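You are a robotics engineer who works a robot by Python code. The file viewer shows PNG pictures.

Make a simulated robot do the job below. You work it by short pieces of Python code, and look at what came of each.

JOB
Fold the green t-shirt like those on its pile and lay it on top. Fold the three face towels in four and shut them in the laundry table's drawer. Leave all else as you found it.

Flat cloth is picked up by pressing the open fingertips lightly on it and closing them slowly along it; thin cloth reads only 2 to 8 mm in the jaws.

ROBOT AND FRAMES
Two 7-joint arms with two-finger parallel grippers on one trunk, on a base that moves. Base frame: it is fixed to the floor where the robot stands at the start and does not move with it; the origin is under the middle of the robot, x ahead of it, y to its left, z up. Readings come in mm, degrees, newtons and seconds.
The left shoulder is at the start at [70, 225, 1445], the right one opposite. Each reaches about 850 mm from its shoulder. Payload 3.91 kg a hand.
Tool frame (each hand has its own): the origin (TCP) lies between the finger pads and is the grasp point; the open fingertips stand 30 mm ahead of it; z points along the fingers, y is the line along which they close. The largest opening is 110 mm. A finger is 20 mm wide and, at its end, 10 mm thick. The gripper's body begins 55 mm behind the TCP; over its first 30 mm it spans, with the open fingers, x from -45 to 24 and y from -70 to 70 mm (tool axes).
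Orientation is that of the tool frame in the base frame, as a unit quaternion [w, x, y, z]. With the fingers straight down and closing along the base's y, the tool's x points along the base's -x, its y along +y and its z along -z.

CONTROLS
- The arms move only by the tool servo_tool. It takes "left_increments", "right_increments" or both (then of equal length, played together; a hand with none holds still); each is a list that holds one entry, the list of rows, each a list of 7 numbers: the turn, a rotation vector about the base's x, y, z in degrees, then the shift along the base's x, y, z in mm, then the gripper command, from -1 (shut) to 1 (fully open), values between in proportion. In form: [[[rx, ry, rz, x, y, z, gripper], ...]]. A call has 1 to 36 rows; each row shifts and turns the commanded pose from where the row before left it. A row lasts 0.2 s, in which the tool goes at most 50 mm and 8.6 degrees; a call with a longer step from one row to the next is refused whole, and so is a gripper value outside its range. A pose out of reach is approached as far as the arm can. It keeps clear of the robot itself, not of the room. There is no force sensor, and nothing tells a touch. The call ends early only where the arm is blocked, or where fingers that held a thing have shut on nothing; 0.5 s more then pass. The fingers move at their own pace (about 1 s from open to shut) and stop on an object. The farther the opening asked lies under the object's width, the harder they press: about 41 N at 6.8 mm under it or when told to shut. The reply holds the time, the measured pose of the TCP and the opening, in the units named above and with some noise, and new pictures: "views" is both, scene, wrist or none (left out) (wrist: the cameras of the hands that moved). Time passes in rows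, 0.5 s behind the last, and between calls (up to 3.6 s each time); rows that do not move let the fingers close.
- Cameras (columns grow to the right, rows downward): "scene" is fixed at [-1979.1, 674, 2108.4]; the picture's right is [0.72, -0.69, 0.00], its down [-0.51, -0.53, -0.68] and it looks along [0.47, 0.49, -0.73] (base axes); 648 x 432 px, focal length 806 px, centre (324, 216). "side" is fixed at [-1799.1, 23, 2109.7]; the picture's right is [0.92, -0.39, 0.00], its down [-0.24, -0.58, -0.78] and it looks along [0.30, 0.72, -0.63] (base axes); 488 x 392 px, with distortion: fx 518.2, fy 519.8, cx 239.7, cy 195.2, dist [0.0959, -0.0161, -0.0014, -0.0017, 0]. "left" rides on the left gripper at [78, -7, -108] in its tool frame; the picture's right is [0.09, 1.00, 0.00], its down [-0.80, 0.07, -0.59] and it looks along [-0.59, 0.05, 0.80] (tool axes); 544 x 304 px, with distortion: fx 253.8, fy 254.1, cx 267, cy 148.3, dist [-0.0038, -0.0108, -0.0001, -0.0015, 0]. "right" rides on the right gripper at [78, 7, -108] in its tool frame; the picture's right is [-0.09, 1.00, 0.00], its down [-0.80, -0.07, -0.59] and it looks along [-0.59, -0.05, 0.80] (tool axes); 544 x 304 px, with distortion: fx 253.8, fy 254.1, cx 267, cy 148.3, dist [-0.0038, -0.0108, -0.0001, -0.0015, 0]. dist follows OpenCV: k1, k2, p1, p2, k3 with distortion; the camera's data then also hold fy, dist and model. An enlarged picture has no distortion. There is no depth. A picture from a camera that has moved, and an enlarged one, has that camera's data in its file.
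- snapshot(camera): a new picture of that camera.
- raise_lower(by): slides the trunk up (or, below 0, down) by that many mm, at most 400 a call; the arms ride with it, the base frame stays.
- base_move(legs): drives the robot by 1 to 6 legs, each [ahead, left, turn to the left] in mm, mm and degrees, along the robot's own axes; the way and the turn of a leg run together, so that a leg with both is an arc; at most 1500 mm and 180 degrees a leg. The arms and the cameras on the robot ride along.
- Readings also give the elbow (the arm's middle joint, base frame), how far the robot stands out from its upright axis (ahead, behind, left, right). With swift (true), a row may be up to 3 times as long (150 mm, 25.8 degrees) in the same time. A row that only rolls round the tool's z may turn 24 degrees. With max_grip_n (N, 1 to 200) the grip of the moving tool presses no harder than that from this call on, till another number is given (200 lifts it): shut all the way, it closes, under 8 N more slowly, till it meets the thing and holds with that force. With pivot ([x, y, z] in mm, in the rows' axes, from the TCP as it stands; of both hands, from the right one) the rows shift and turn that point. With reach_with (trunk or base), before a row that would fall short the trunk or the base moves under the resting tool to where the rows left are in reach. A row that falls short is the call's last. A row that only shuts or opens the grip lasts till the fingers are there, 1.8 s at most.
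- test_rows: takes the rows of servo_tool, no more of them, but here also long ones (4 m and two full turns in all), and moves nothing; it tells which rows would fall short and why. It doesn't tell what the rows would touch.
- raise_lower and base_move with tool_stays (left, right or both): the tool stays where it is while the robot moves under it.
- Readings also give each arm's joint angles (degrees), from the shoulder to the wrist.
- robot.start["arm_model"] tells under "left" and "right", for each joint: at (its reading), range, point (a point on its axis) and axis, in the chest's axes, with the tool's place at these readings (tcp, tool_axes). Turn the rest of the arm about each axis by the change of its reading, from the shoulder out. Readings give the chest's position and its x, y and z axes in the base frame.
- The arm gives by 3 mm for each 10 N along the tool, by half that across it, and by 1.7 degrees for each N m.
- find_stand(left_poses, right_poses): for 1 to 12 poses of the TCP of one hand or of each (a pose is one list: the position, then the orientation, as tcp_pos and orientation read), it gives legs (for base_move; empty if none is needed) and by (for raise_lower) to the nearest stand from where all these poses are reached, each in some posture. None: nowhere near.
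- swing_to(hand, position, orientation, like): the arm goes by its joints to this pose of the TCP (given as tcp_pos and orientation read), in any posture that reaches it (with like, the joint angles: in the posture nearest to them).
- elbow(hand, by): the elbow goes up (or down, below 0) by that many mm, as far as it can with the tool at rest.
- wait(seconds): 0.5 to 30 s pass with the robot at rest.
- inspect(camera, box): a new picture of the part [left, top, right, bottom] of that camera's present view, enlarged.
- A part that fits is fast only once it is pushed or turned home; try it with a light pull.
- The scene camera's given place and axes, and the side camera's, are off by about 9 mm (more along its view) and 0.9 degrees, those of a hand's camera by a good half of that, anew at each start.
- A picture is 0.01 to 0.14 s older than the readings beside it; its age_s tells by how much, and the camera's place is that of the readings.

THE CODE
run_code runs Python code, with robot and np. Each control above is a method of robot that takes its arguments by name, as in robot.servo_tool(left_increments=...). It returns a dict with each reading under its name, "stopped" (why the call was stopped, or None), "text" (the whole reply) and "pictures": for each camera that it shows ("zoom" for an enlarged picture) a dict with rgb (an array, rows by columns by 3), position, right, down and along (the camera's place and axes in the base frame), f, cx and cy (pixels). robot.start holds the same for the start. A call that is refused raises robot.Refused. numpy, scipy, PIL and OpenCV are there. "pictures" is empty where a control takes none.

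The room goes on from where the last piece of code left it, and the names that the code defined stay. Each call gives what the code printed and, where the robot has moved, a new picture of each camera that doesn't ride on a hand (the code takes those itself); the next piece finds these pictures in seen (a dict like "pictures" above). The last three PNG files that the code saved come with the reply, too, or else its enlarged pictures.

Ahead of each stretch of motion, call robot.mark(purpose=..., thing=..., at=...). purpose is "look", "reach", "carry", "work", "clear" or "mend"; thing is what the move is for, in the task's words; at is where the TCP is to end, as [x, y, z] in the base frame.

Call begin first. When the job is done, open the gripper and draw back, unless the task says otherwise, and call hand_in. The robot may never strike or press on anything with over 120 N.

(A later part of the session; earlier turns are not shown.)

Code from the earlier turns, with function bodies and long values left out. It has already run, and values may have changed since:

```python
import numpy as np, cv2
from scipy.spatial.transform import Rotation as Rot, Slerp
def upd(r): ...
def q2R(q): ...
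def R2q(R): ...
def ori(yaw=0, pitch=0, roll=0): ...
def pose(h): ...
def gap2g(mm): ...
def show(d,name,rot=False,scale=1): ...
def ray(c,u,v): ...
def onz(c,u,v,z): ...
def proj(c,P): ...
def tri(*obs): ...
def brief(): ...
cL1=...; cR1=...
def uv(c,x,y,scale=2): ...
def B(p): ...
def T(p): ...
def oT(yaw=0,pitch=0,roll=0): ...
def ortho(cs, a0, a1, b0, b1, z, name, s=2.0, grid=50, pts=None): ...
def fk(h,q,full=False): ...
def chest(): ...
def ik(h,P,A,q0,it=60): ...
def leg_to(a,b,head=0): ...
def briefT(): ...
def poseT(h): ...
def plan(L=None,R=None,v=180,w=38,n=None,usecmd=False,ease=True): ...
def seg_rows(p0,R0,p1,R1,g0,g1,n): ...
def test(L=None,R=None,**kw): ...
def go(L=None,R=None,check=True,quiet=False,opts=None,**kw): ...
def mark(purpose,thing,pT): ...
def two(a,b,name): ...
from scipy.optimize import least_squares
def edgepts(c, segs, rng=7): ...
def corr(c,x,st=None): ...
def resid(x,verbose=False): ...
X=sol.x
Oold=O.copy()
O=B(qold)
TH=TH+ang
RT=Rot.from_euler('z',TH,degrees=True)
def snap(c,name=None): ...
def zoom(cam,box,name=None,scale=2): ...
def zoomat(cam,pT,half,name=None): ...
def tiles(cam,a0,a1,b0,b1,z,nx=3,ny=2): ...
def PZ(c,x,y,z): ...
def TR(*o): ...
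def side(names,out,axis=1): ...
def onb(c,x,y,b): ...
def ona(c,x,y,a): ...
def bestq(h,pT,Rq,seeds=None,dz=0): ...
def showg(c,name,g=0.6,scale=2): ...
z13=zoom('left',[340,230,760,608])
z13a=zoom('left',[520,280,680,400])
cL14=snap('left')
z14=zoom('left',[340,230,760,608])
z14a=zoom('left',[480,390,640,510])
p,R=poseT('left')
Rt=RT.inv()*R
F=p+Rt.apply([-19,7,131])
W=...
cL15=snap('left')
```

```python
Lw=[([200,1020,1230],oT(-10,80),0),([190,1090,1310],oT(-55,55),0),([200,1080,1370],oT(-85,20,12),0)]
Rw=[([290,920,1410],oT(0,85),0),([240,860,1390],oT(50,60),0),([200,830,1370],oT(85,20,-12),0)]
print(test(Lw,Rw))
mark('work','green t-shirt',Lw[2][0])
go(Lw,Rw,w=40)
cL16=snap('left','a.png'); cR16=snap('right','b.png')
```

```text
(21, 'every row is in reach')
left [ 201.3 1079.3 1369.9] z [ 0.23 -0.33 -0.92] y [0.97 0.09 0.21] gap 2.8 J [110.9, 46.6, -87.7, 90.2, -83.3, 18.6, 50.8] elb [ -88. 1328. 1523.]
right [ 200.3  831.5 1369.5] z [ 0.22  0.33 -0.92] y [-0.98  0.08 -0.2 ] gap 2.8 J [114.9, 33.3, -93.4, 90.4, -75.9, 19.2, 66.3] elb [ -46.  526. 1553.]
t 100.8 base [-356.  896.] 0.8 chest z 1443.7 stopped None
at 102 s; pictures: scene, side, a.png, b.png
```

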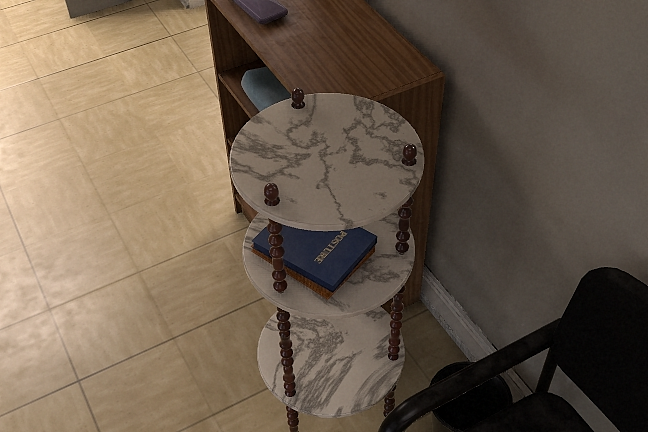

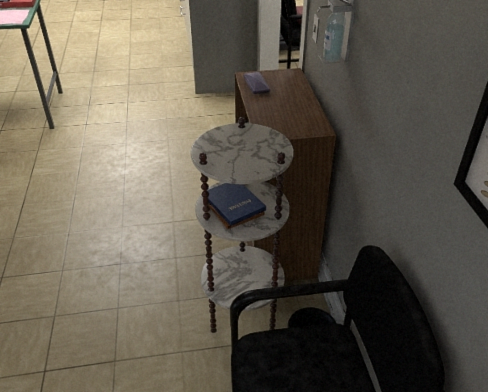

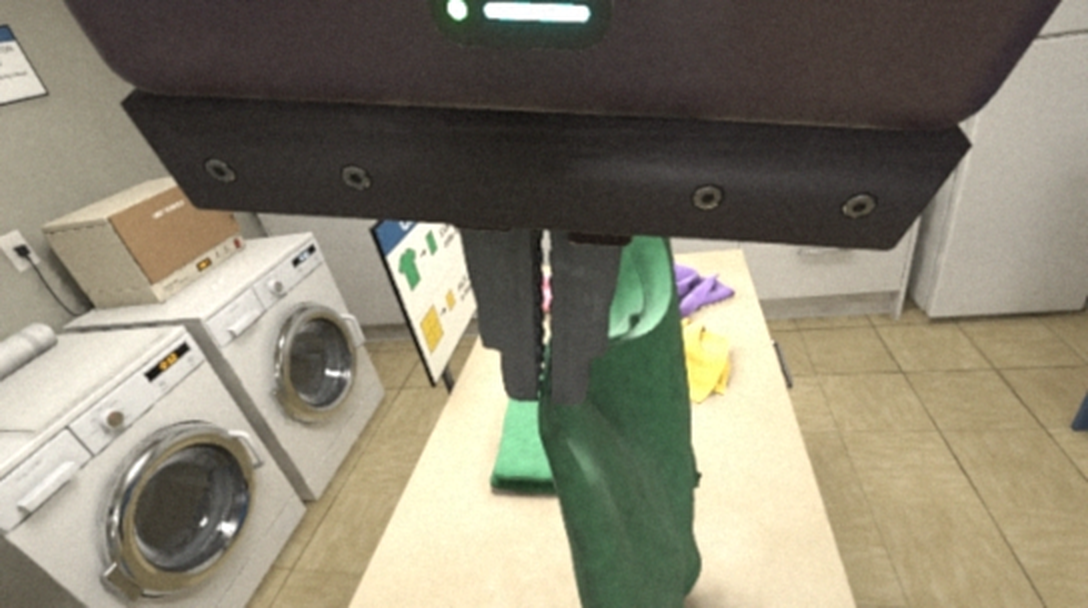

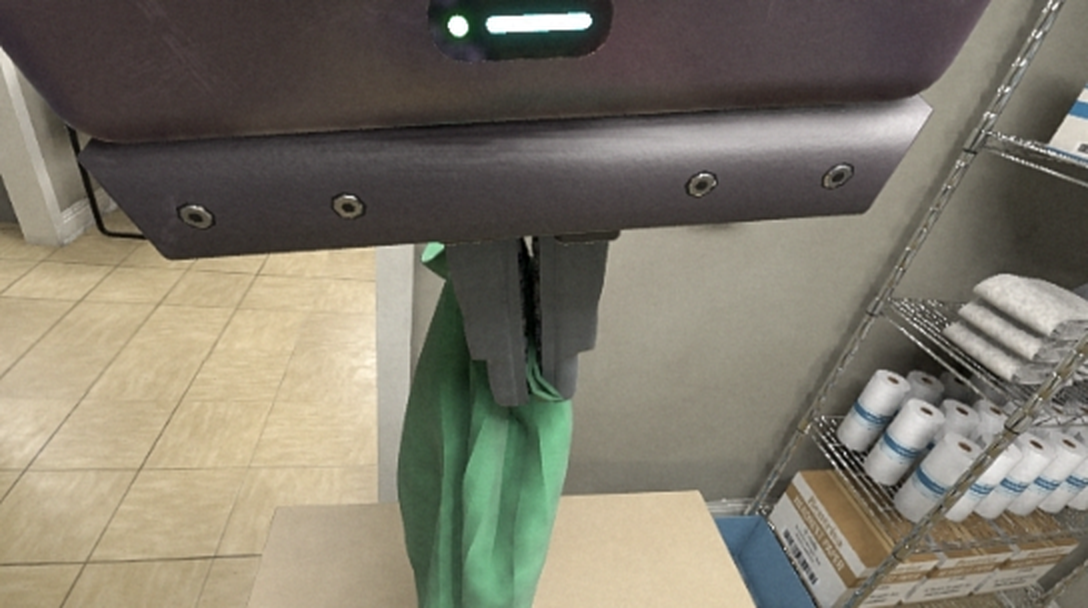

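```python
z16=zoom('left',[500,225,780,420]); showg(z16,'a.png',0.7)
z16b=zoom('left',[480,400,780,608]); showg(z16b,'b.png',0.6)
z16r=zoom('right',[340,400,640,608]); showg(z16r,'c.png',0.8)
for b in (1000,980,955,930): print(onb(cL16,650,333,b),onb(cL16,670,300,b))
```

```text
[ 179.3 1000.  1306.1] [ 169.6 1000.  1322.8]
[ 180.7  980.  1291.6] [ 169.9  980.  1310.2]
[ 182.3  955.  1273.6] [ 170.2  955.  1294.4]
[ 183.9  930.  1255.6] [ 170.5  930.  1278.5]
at 103 s; pictures: a.png, b.png, c.png
```

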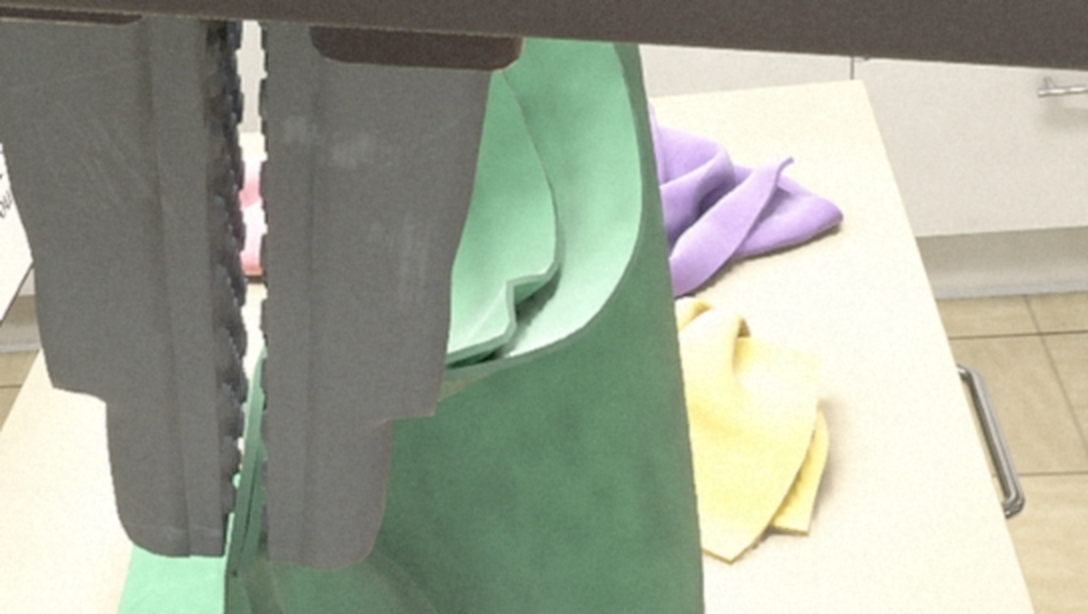

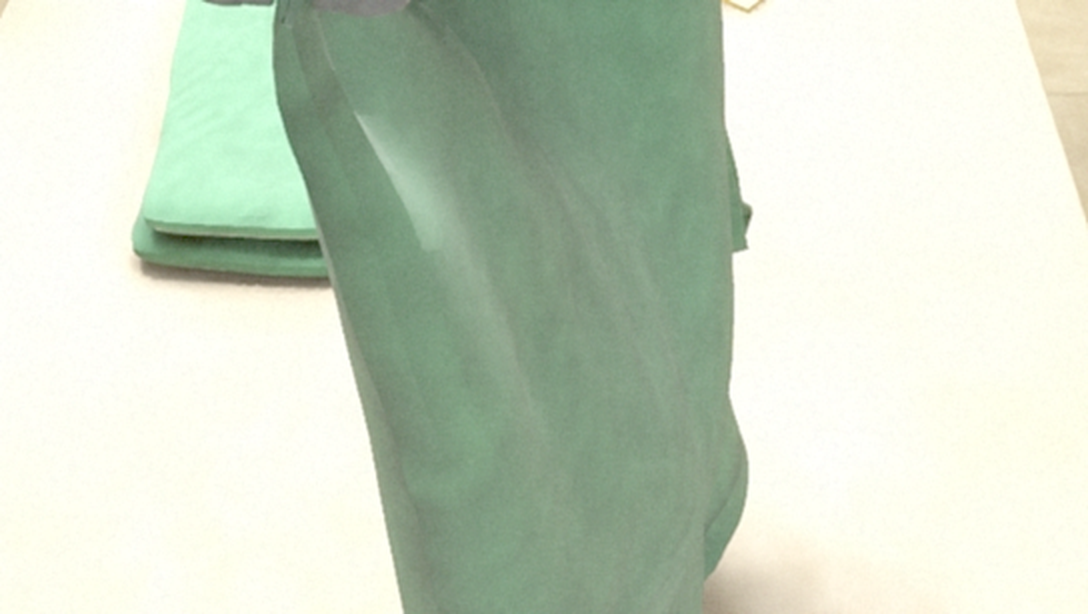

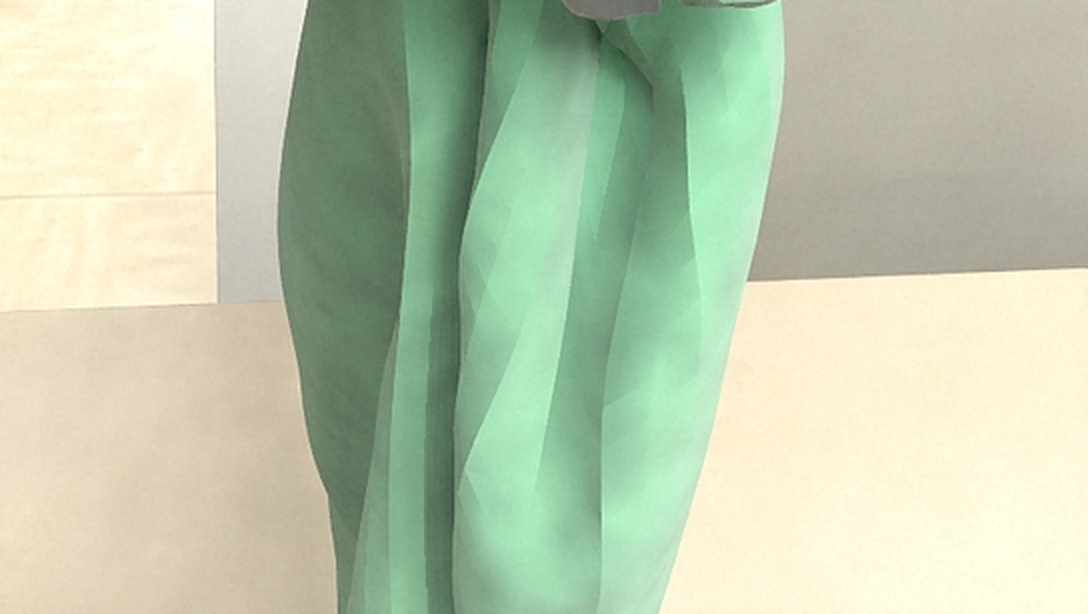

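```python
go([([200,1093,1340],oT(-88,14,14),0)],[([200,817,1340],oT(88,14,-14),0)],v=60)
cL17=snap('left','a.png'); cR17=snap('right','b.png'); z17=zoom('left',[500,225,780,420]); showg(z17,'c.png',0.7)
```

```text
left [ 199.7 1092.5 1340.4] z [ 0.24 -0.23 -0.94] y [0.97 0.04 0.24] gap 2.5 J [114.2, 46.8, -96.4, 93.5, -80.1, 15.9, 49.8] elb [ -92. 1330. 1533.]
right [ 199.7  816.1 1339.7] z [ 0.24  0.24 -0.94] y [-0.97  0.04 -0.24] gap 2.8 J [118.6, 32.9, -102.5, 93.9, -72.1, 17.4, 66.2] elb [ -52.  528. 1567.]
t 103.7 base [-356.  896.] 0.8 chest z 1444.7 stopped None
at 105 s; pictures: scene, side, a.png, b.png, c.png
```

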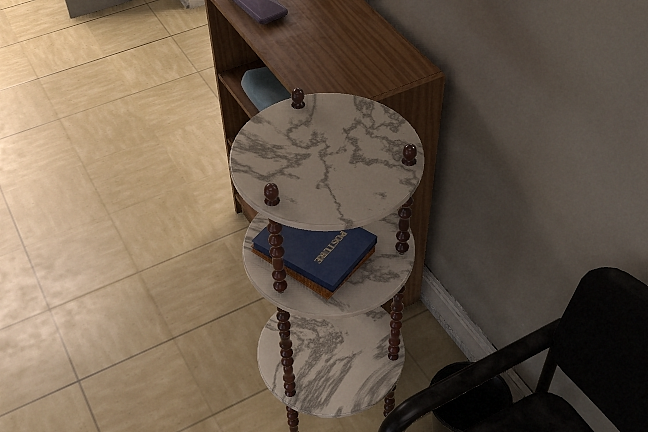

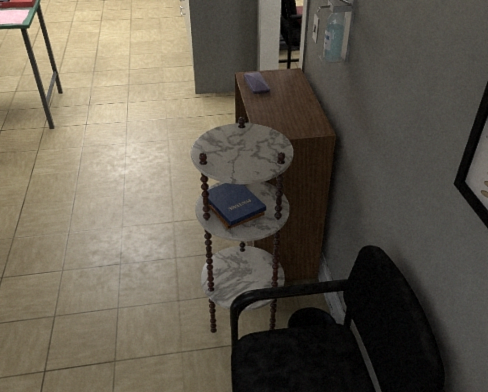

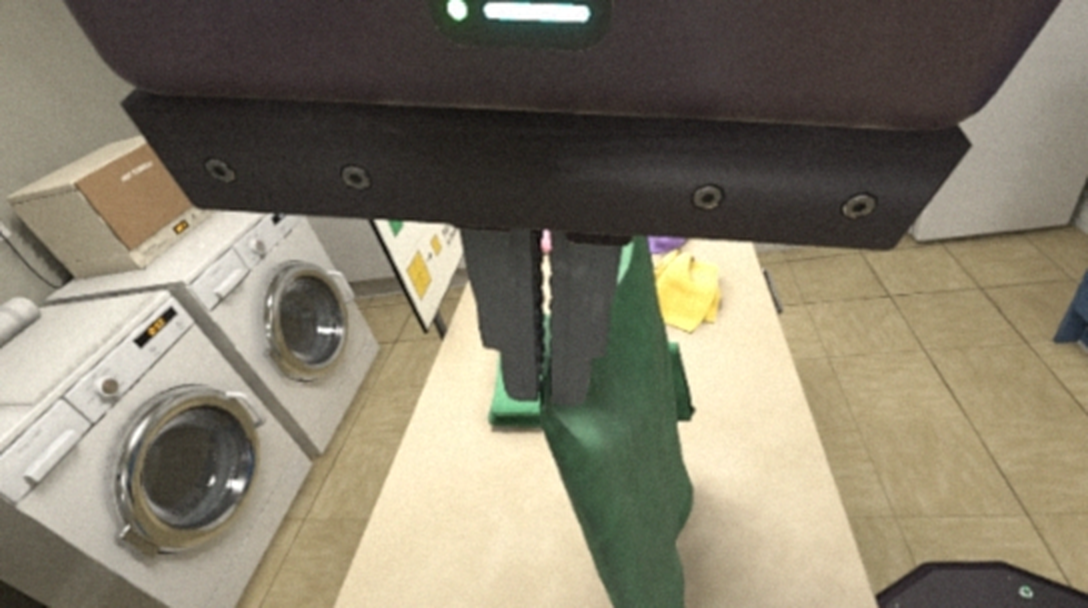

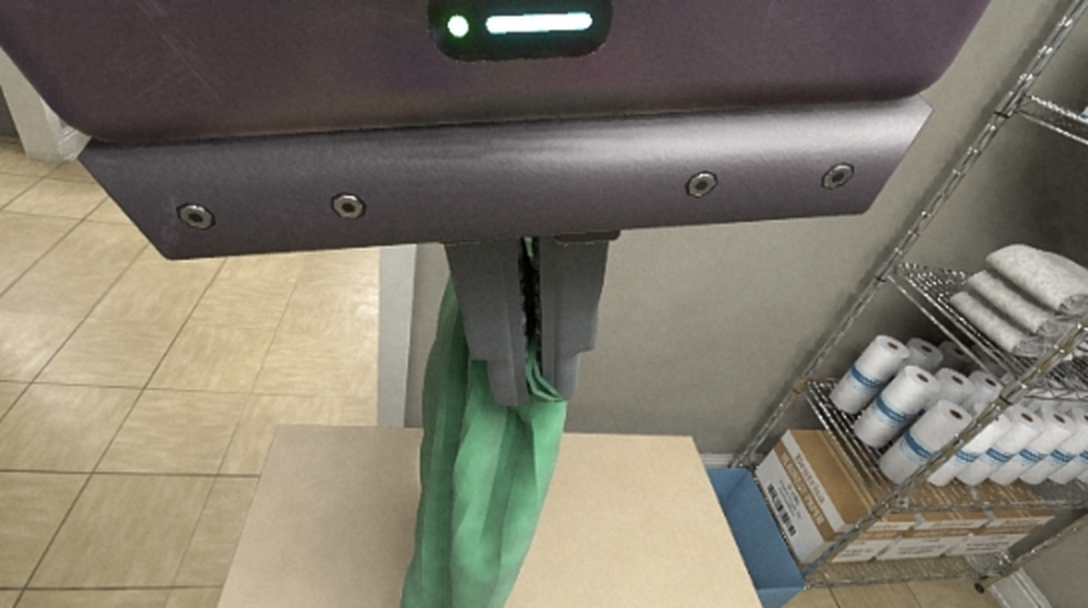

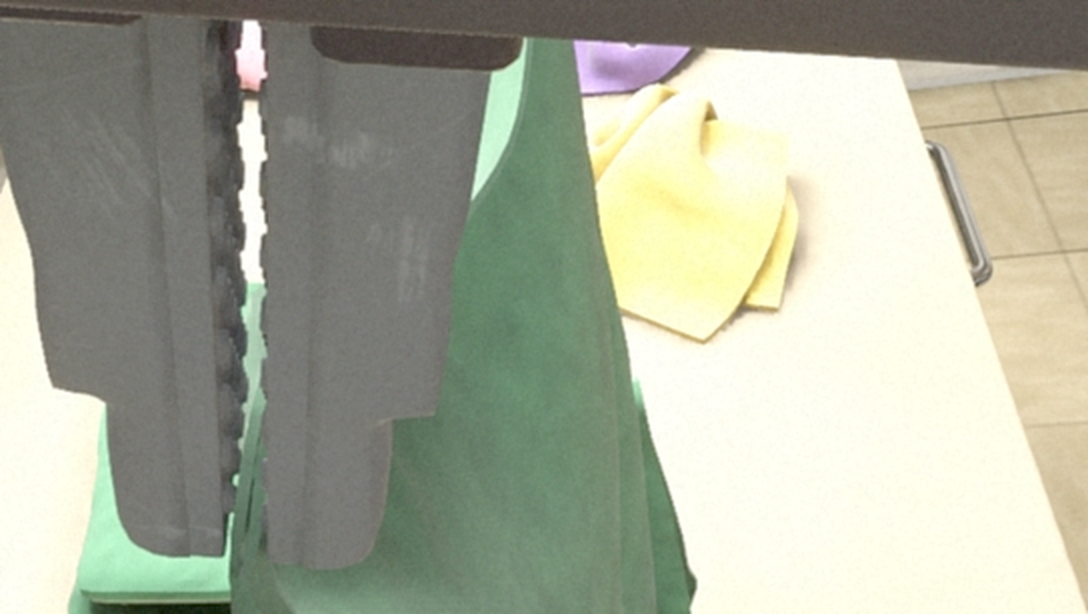

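```python
Onew,THnew,RTnew=O.copy(),TH,RT
O=Oold; TH=-14.5; RT=Rot.from_euler('z',TH,degrees=True)
def resid2(x): return np.r_[resid(x),(x[15]-840)/0.4]
sol2=least_squares(resid2,X,loss='linear',x_scale='jac',max_nfev=30); X2=sol2.x
print(X2.round(2)); resid(X2,True)
O,TH,RT=Onew,THnew,RTnew
cl=corr(cL1,X2[0:6],X2[12:15]); cr=corr(cR1,X2[6:12],X2[12:15])
def hline(c,x,y):
    p,d=ray(*uv(c,x,y)); p=T(p)[:2]; d=RT.inv().apply(d)[:2]; return p,d/np.linalg.norm(d)
for a_,b_ in [((264,606),(181,606)),((291,606),(209,606))]:
    p1,d1=hline(cl,*a_); p2,d2=hline(cr,*b_); s=np.linalg.solve(np.stack([d1,-d2],1),p2-p1); print(p1+s[0]*d1)
r0=corr(robot.start['pictures']['right'],X2[6:12],X2[12:15]); l0=corr(robot.start['pictures']['left'],X2[0:6],X2[12:15])
print(T(onz(r0,483,125,0)),T(onz(r0,258,84,0)),T(onz(l0,156,47,0)))
```

```text
[-1.81000e+00  9.60000e-01 -2.33000e+00 -1.30000e-01 -2.30000e-01
  1.00000e-02 -4.91000e+00  1.23000e+00 -3.66000e+00  1.50000e-01
 -4.90000e-01  1.90000e-01  1.98000e+00  4.52000e+00 -1.00000e-01
  8.39620e+02  1.43200e+01  6.09030e+02 -8.82000e+00  1.15465e+03
 -6.90000e-01  9.54000e+00  5.52600e+01]
[428.5 475.2 869.8] [0.1, 0.1]
[321.2 468.3 869. ] [0.6, 0.8, 0.9]
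[270.6 488.  863.5] [0.1, 0.1]
[269.7 498.7 844.5] [0.4, 0.4]
[601.6 106.6 896.6] [0.6, 0.6]
[602.8 533.8 896. ] [1.1, 0.9, 0.6]
[108.8 520.8 844.2] [0.0, 0.0]
[149.6 541.1 844.7] [0.1, 0.1]
[422.1 172.5 897.1] [0.1, 0.1]
[379.7 112.6 843.2] [0.5, 0.5]
[ 80.3 197.7 888.2] [0.5, 0.5]
[320.9 787.6 891.8] [1.0, 1.0]
[179.7 949.5 847.4] [0.3, 0.3]
[-0.5  0.3 -0.7 -0.3 -0.6  0.  -1.4  0.4 -1.   0.4 -1.2  0.5  0.1  0.2
 -0.1 -0.5  0.4  0.2  0.1 -0.2 -0.   0.  -0.4 -0.1  0.4  0.2 -0.2 -0.1
 -0.5  0.1  1.1  0.1  0.6] 0.21224498560632038
[  37.06776219 1132.39781445]
[  82.39859103 1130.07546578]
[ 5.51536593e+01  1.12172368e+03 -1.13686838e-13] [38.62148514 54.92640021  0.        ] [40.15499977 56.23420182  0.        ]
at 105 s; pictures: none, as the robot has not moved
```

```python
CAL={'left':X2[0:6].copy(),'right':X2[6:12].copy()}
def lean(h,ang,inw=0,rollz=0):
    # fingers lean forward by ang about the b axis, camera on the outer side; inw: toe-in; rollz>0 rolls the camera over the top
    s=1 if h=='right' else -1
    return RT*Rot.from_euler('y',-ang,degrees=True)*ori(90*s,inw)*Rot.from_euler('z',-s*rollz,degrees=True)
def tip(pT,Rq,d=30): return np.array(pT,float)-d*(RT.inv()*Rq).apply([0,0,1])
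bc=985; hw=138
def pair(a,z,ang,inw=8,hw=138,bc=985,g=0,rollz=0):
    ol,or_=lean('left',ang,inw,rollz),lean('right',ang,inw,rollz)
    return (tip([a,bc+hw,z],ol),ol,g),(tip([a,bc-hw,z],or_),or_,g)
for h in ('left','right'):
    p,R=poseT(h); print(h,(p+30*(RT.inv()*R).apply([0,0,1])).round())
# check with the base 150 closer: shift targets back by 150
seq=[pair(400,1340,45),pair(400,1300,45),pair(150,1075,50),pair(-135,855,70)]
print(test([s[0] for s in seq],[s[1] for s in seq]))
seq=[pair(400,1340,45),pair(400,1300,45),pair(150,1075,50),pair(-35,855,70)]
print(test([s[0] for s in seq],[s[1] for s in seq]))
seq=[pair(400,1340,45),pair(400,1300,45),pair(150,1075,50),pair(10,855,70)]
print(test([s[0] for s in seq],[s[1] for s in seq]))
```

```text
left [ 207. 1086. 1312.]
right [ 207.  823. 1311.]
(29, 'right hand would fall short: row 29 (row 29: joint 3, 6 at its end (1 is at the shoulder); short by 23.0 mm and 2.0 degrees; no clear posture reaches the last pose from here; it does with the base 71.0 mm ahead and 71.0 to the left; it does with the tool turned by [-5.0, 1.0, -14.0] degrees about the base axes; with reach_with the robot looks for a place from which the rows are in reach)')
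(27, 'right hand would fall short: row 22 (row 22: joint 3 at its end (1 is at the shoulder); short by 24.0 mm and 1.0 degrees; another posture of the arm reaches the last pose; with reach_with the robot looks for a place from which the rows are in reach)')
(26, 'every row is in reach')
at 108 s; pictures: scene, side
```

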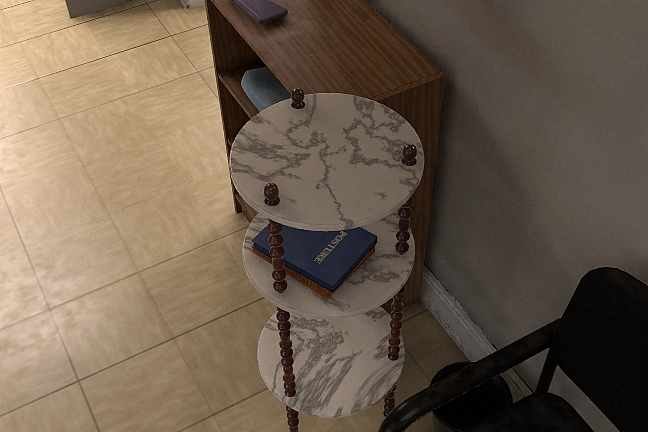

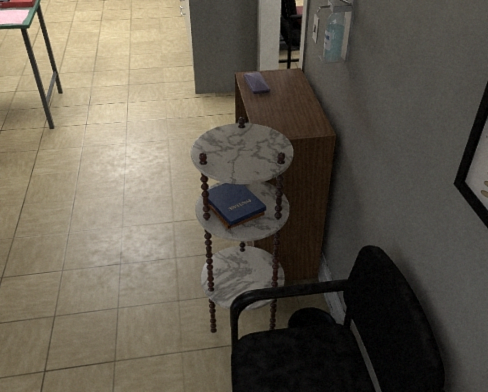

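```python
def tryseq(da,db,seq):
    sh=np.array([da,db,0]); return test([(s[0][0]-sh,)+s[0][1:] for s in seq],[(s[1][0]-sh,)+s[1][1:] for s in seq])
for da in (0,25,50):
  for a0,an in ((540,58),(520,58)):
    seq=[pair(a0,1340,an,hw=135),pair(a0,1295,an,hw=135),pair(270,1075,an,hw=135),pair(10,858,65,hw=135)]
    print(da,a0,tryseq(da,85,seq))
```

```text
0 540 (31, 'every row is in reach')
0 520 (31, 'every row is in reach')
25 540 (31, 'every row is in reach')
25 520 (30, 'every row is in reach')
50 540 (30, 'every row is in reach')
50 520 (29, 'every row is in reach')
at 108 s; pictures: scene, side
```

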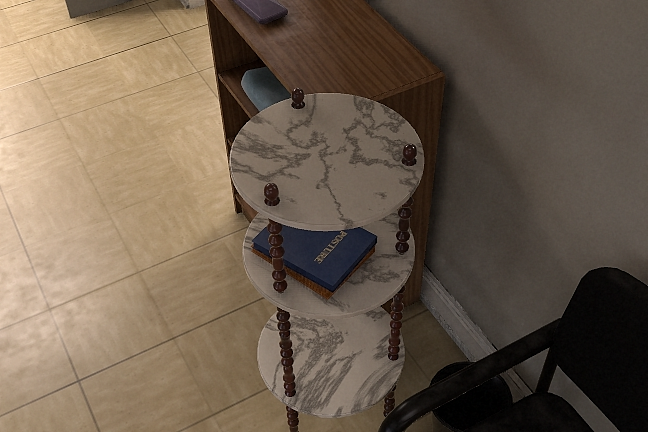

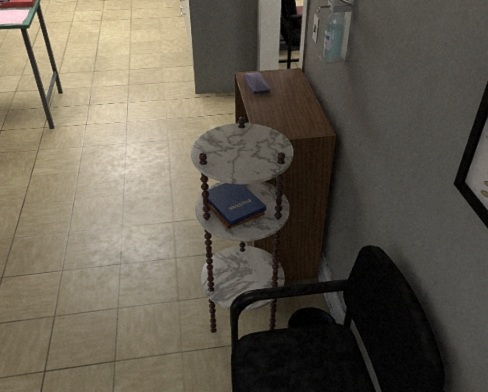

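```python
mark('carry','green t-shirt',[515,985,1355])
upd(robot.base_move(legs=[leg_to(-306,980)])); briefT()
seq=[pair(540,1340,58,hw=139),pair(535,1290,58,hw=139),pair(270,1075,58,hw=139)]
print(test([s[0] for s in seq],[s[1] for s in seq]))
go([seq[0][0]],[seq[0][1]],v=160)
cL18=snap('left','a.png'); cR18=snap('right','b.png')
```

```text
left [ 256.8 1174.6 1338.3] z [ 0.23 -0.24 -0.94] y [0.97 0.02 0.24] gap 2.8 J [114.3, 46.8, -96.4, 93.6, -80.3, 15.8, 49.8] elb [ -35. 1409. 1533.]
right [ 252.8  898.3 1338.4] z [ 0.24  0.23 -0.94] y [-0.97  0.05 -0.24] gap 2.8 J [118.6, 32.9, -102.4, 94.0, -72.1, 17.4, 66.3] elb [  -6.  608. 1567.]
t 110.2 base [-307.  979.] -0.1 chest z 1444.6 stopped None
(20, 'every row is in reach')
left [ 513.1 1123.7 1355.9] z [ 0.84 -0.14 -0.52] y [ 0.53 -0.    0.85] gap 2.5 J [103.5, 24.6, -104.9, 59.0, -35.6, -11.3, 30.4] elb [  37. 1311. 1505.]
right [ 513.2  836.9 1356. ] z [ 0.84  0.14 -0.52] y [-0.53  0.   -0.85] gap 2.8 J [108.0, 22.2, -114.9, 59.2, -31.8, -7.1, 38.0] elb [  34.  657. 1525.]
t 113.6 base [-309.  981.] -0.1 chest z 1444.6 stopped None
at 114 s; pictures: scene, side, a.png, b.png
```

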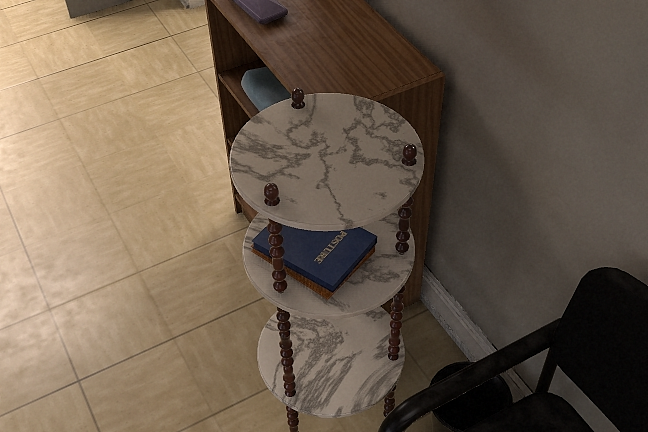

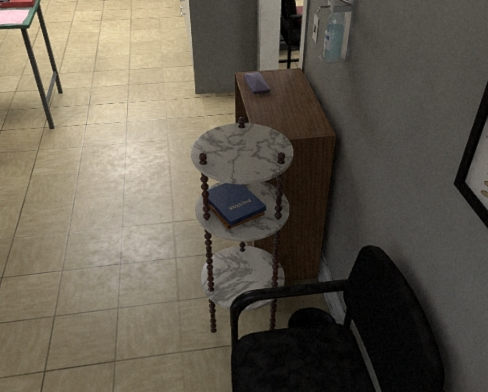

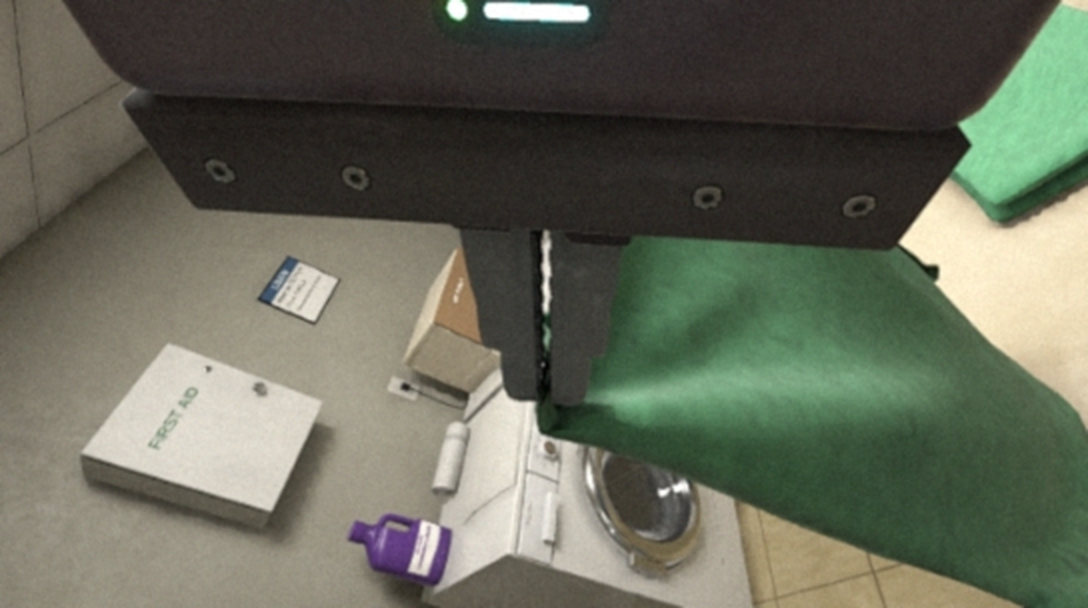

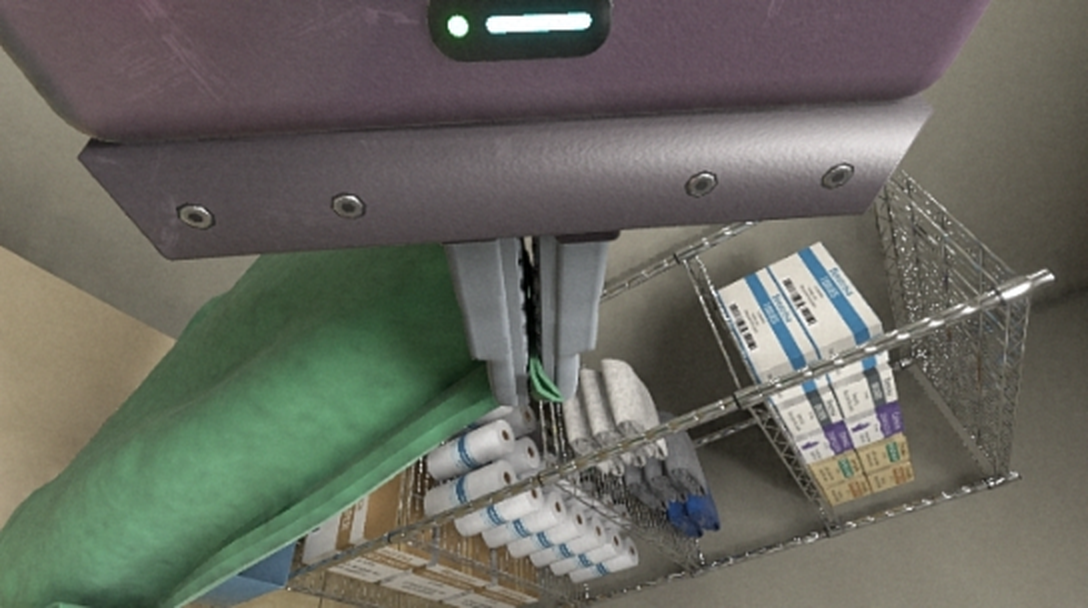

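```python
seq=[pair(532,1295,58,hw=139),pair(270,1075,58,hw=139)]
go([s[0] for s in seq],[s[1] for s in seq],v=[100,140])
cL19=snap('left','a.png'); cR19=snap('right','b.png')
```

```text
left [ 244.2 1128.4 1091.8] z [ 0.84 -0.13 -0.52] y [0.53 0.   0.85] gap 2.5 J [79.2, 50.5, -124.3, 111.2, 14.0, -50.0, 9.6] elb [ -39. 1425. 1396.]
right [ 244.5  841.6 1091.2] z [ 0.84  0.14 -0.53] y [-0.53  0.   -0.85] gap 2.8 J [80.6, 47.8, -125.5, 110.5, 13.1, -50.6, 11.9] elb [ -31.  542. 1399.]
t 122.1 base [-309.  981.] -0.1 chest z 1445.0 stopped None
at 123 s; pictures: scene, side, a.png, b.png
```

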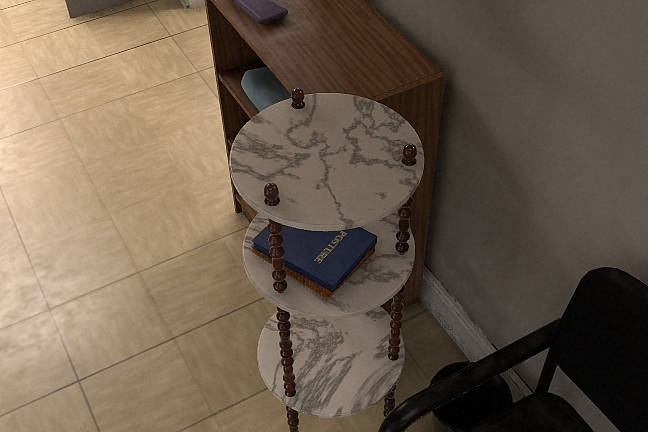

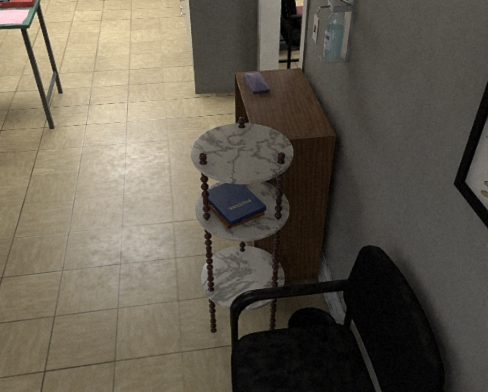

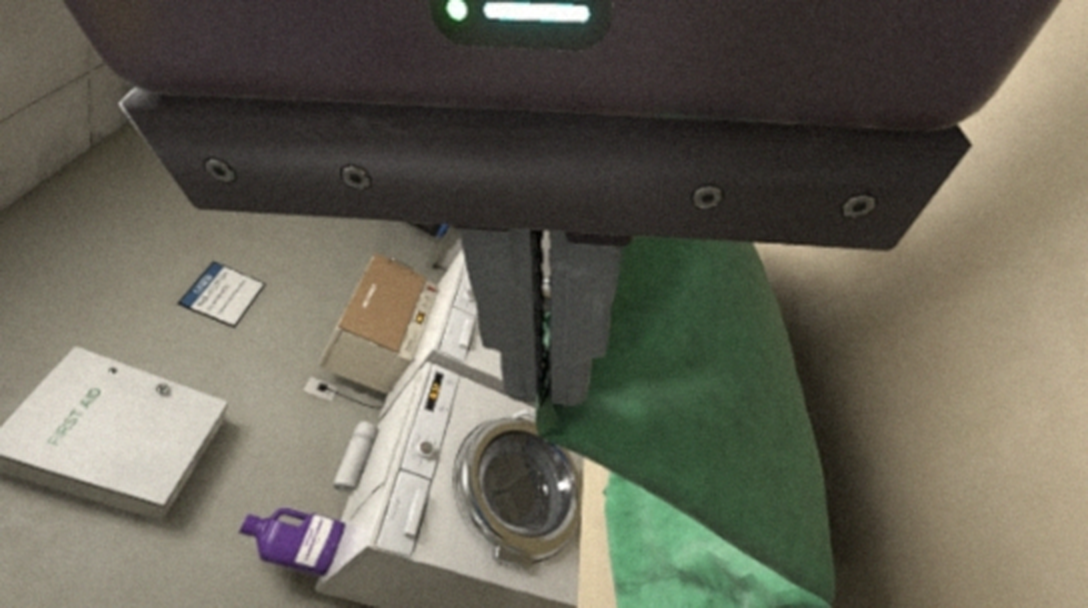

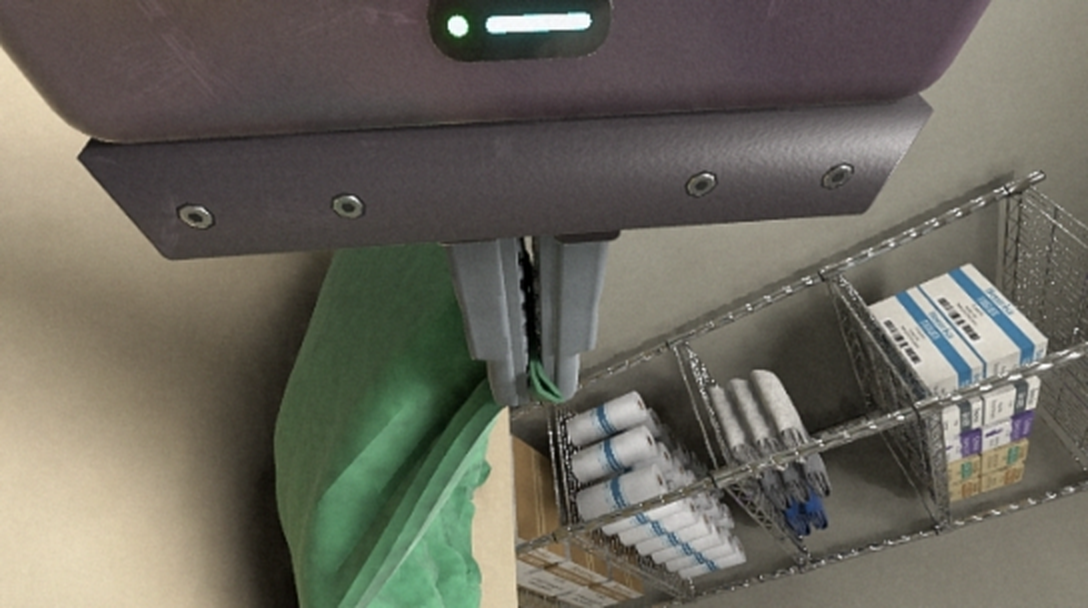

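```python
z=zoom('right',[300,400,560,608]); showg(z,'a.png',0.9)
z=zoom('left',[570,440,870,608]); showg(z,'b.png',0.9)
print(PZ(cR19,480,465,845),PZ(cR19,470,520,845),PZ(cR19,512,500,840),PZ(cL19,606,490,845),PZ(cL19,580,550,840),PZ(cR19,280,480,845),PZ(cL19,830,580,845))
```

```text
[ 534.3 1002.   845. ] [519.6 941.9 845. ] [595.6 987.  840. ] [546.4 992.7 845. ] [ 595.2 1036.9  840. ] [330.4 912.2 845. ] [ 336.2 1118.1  845. ]
at 123 s; pictures: a.png, b.png
```

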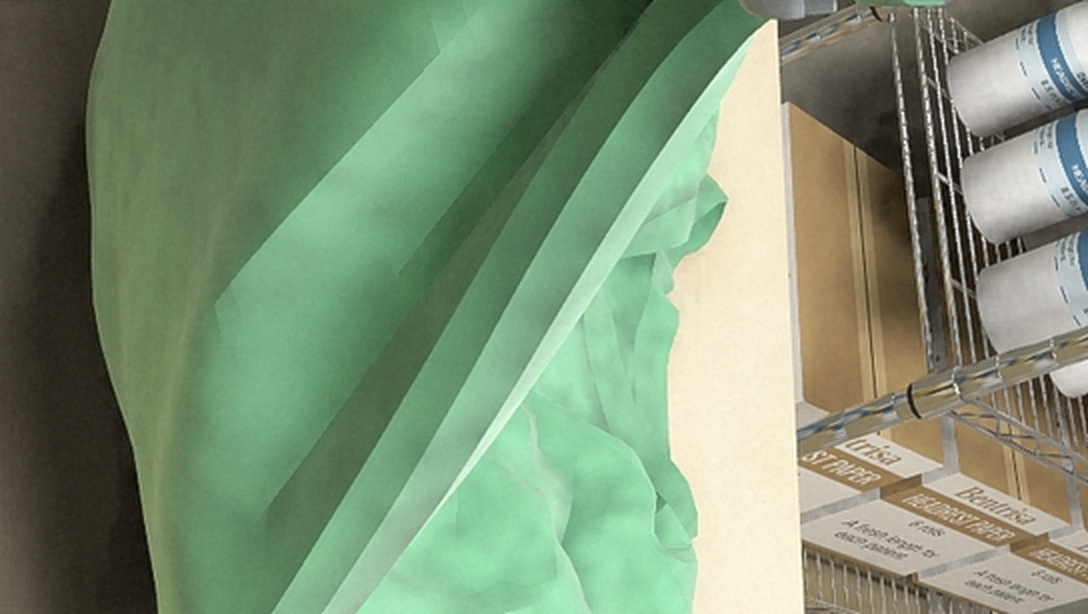

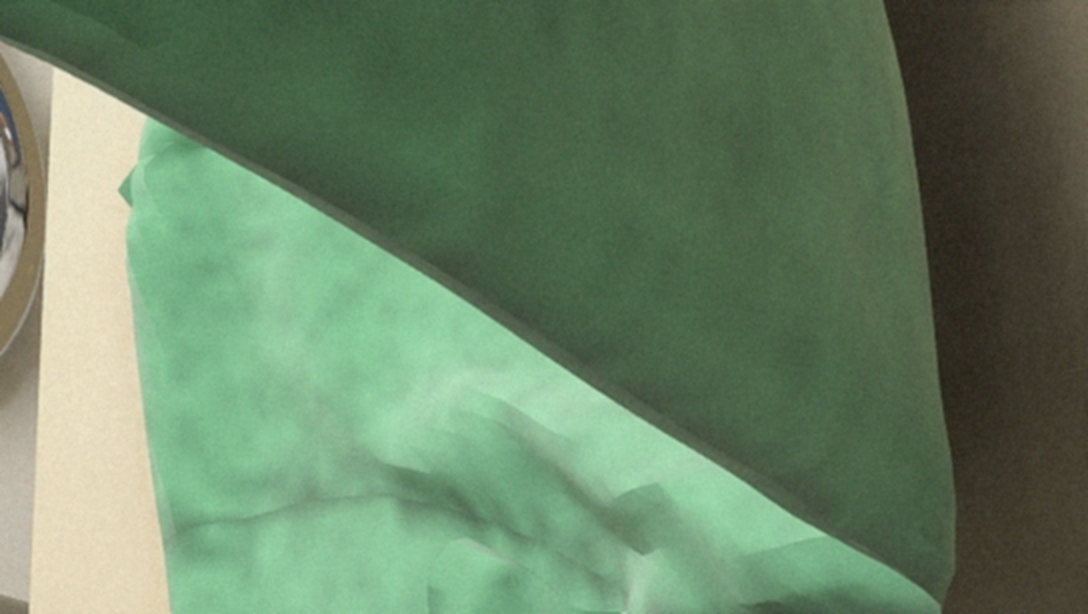

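```python
seq=[pair(10,859,65,hw=139)]
go([s[0] for s in seq],[s[1] for s in seq],v=140)
cL20=snap('left','a.png'); cR20=snap('right','b.png')
```

```text
left [ -18.1 1128.8  872.4] z [ 0.9  -0.14 -0.42] y [0.42 0.   0.91] gap 2.5 J [2.7, 35.5, -98.3, 79.7, 72.1, -14.2, -38.6] elb [-228. 1362. 1190.]
right [-18.2 841.2 872.5] z [ 0.9   0.13 -0.42] y [-0.42  0.   -0.91] gap 2.8 J [2.5, 33.7, -97.9, 79.1, 72.2, -14.5, -40.0] elb [-231.  605. 1185.]
t 126.6 base [-309.  981.] -0.1 chest z 1445.1 stopped None
at 127 s; pictures: scene, side, a.png, b.png
```

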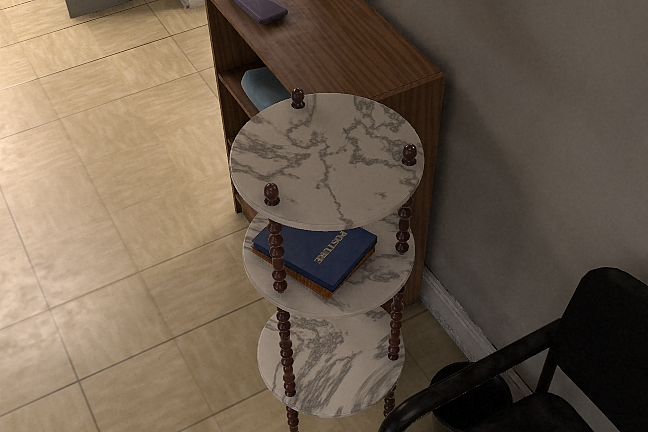

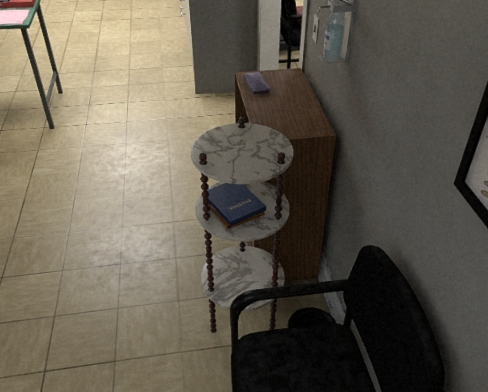

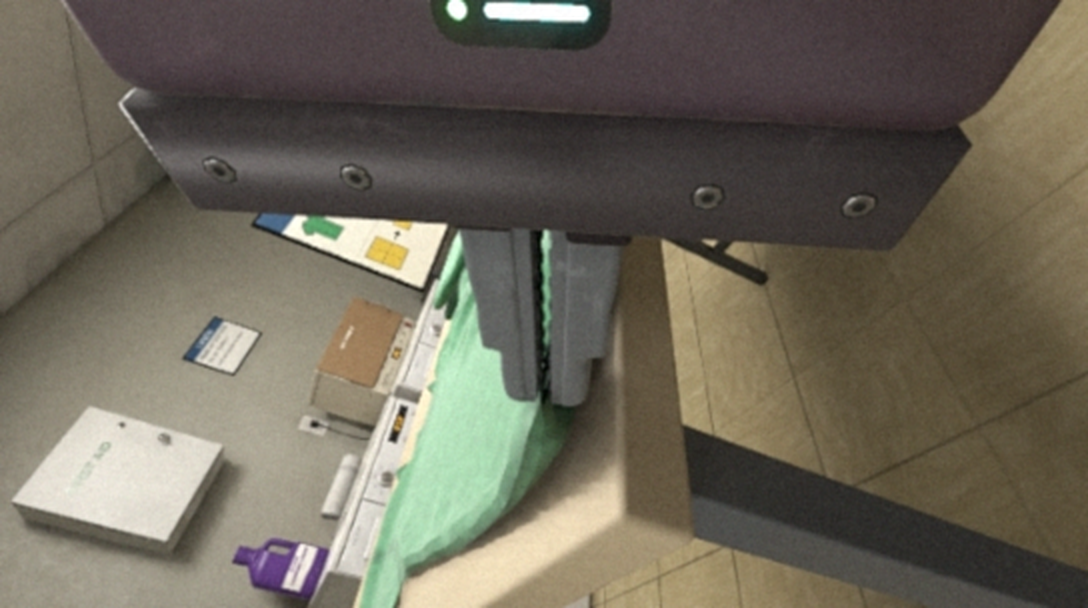

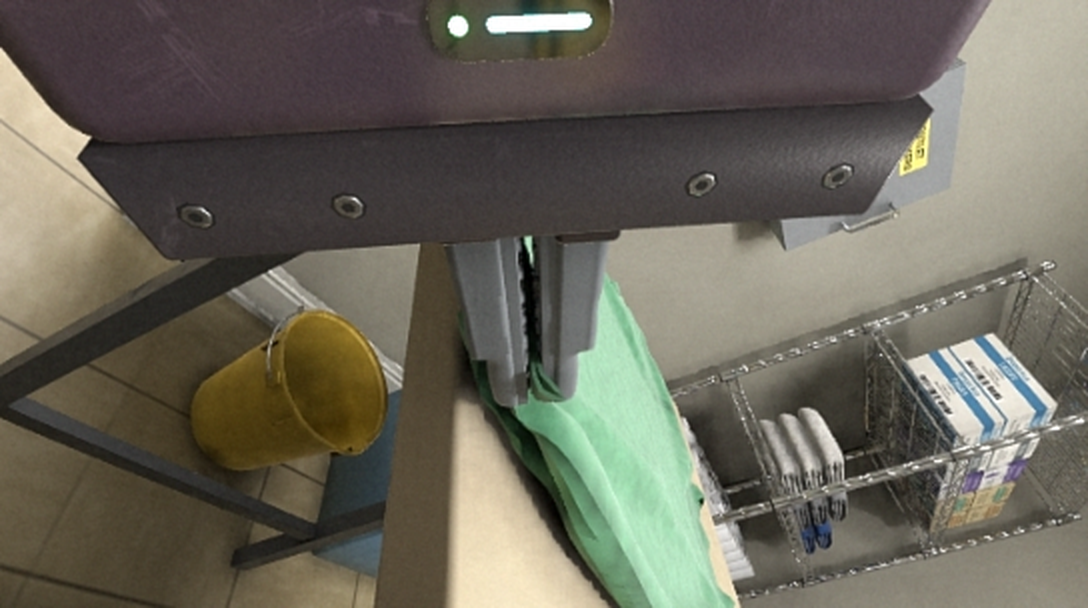

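```python
p,R=poseT('right')
Rw=[(p+[-2,0,6],R,20),(p+[-48,0,8],R,24),([20,790,1010],lean('right',40,5),60),([230,760,1200],oT(90,5),110)]
print(test(None,Rw))
mark('clear','green t-shirt',Rw[-1][0])
go(None,Rw,n=[3,3,4,7])
tR=tiles('right',-50,560,700,1250,845,3,2); show(tR[0],'a.png',True,2)
ortho(tR,-60,560,680,1260,845,'b.png',s=1.6)
```

```text
(16, 'every row is in reach')
left [ -18.7 1128.8  872.8] z [ 0.9  -0.14 -0.42] y [0.42 0.   0.91] gap 2.5 J [2.6, 35.4, -98.5, 79.8, 72.6, -14.1, -38.7] elb [-228. 1362. 1189.]
right [ 229.7  760.  1199.6] z [ 0.    0.09 -1.  ] y [-1. -0. -0.] gap 109.8 J [98.3, 42.2, -98.8, 85.8, -83.6, 9.9, 43.5] elb [  -6.  567. 1476.]
t 131.3 base [-309.  981.] -0.2 chest z 1445.0 stopped None
at 131 s; pictures: scene, side, a.png, b.png
```

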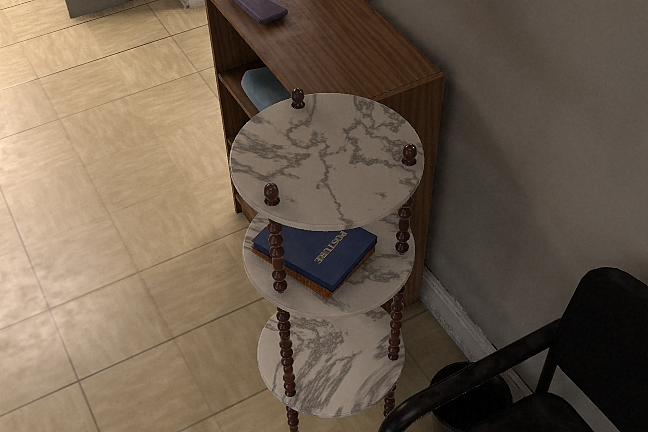

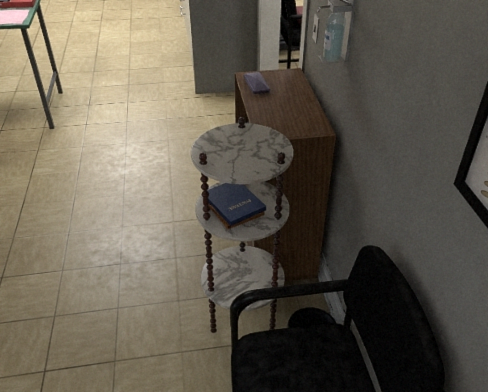

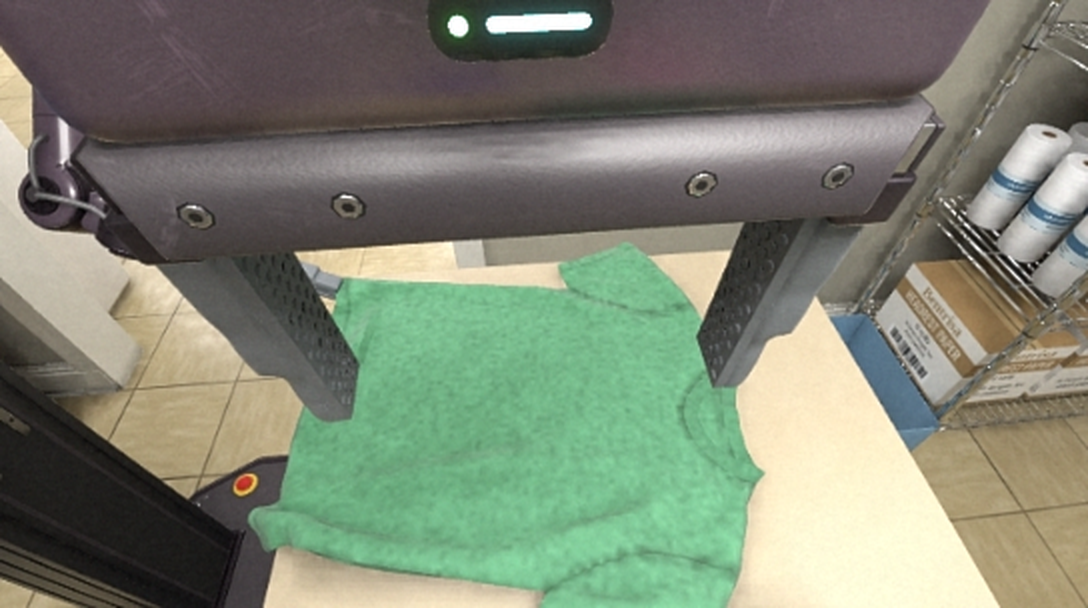

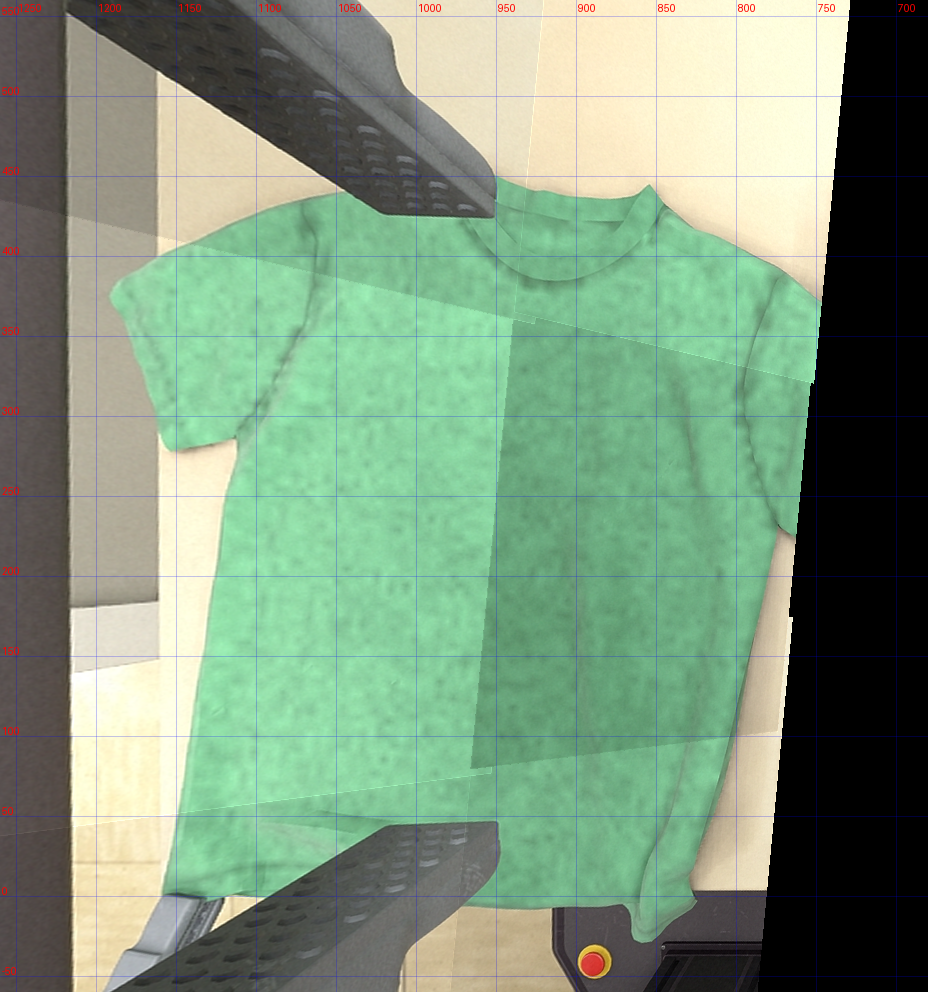

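```python
za=zoom('right',[650,360,800,500],'a.png'); zb=zoom('right',[285,245,405,325],'b.png'); zc=zoom('right',[225,480,365,570],'c.png')
p,R=poseT('left'); print(p+30*(RT.inv()*R).apply([0,0,1]))
```

```text
[   8.23395646 1124.53491005  860.22754613]
at 131 s; pictures: a.png, b.png, c.png
```

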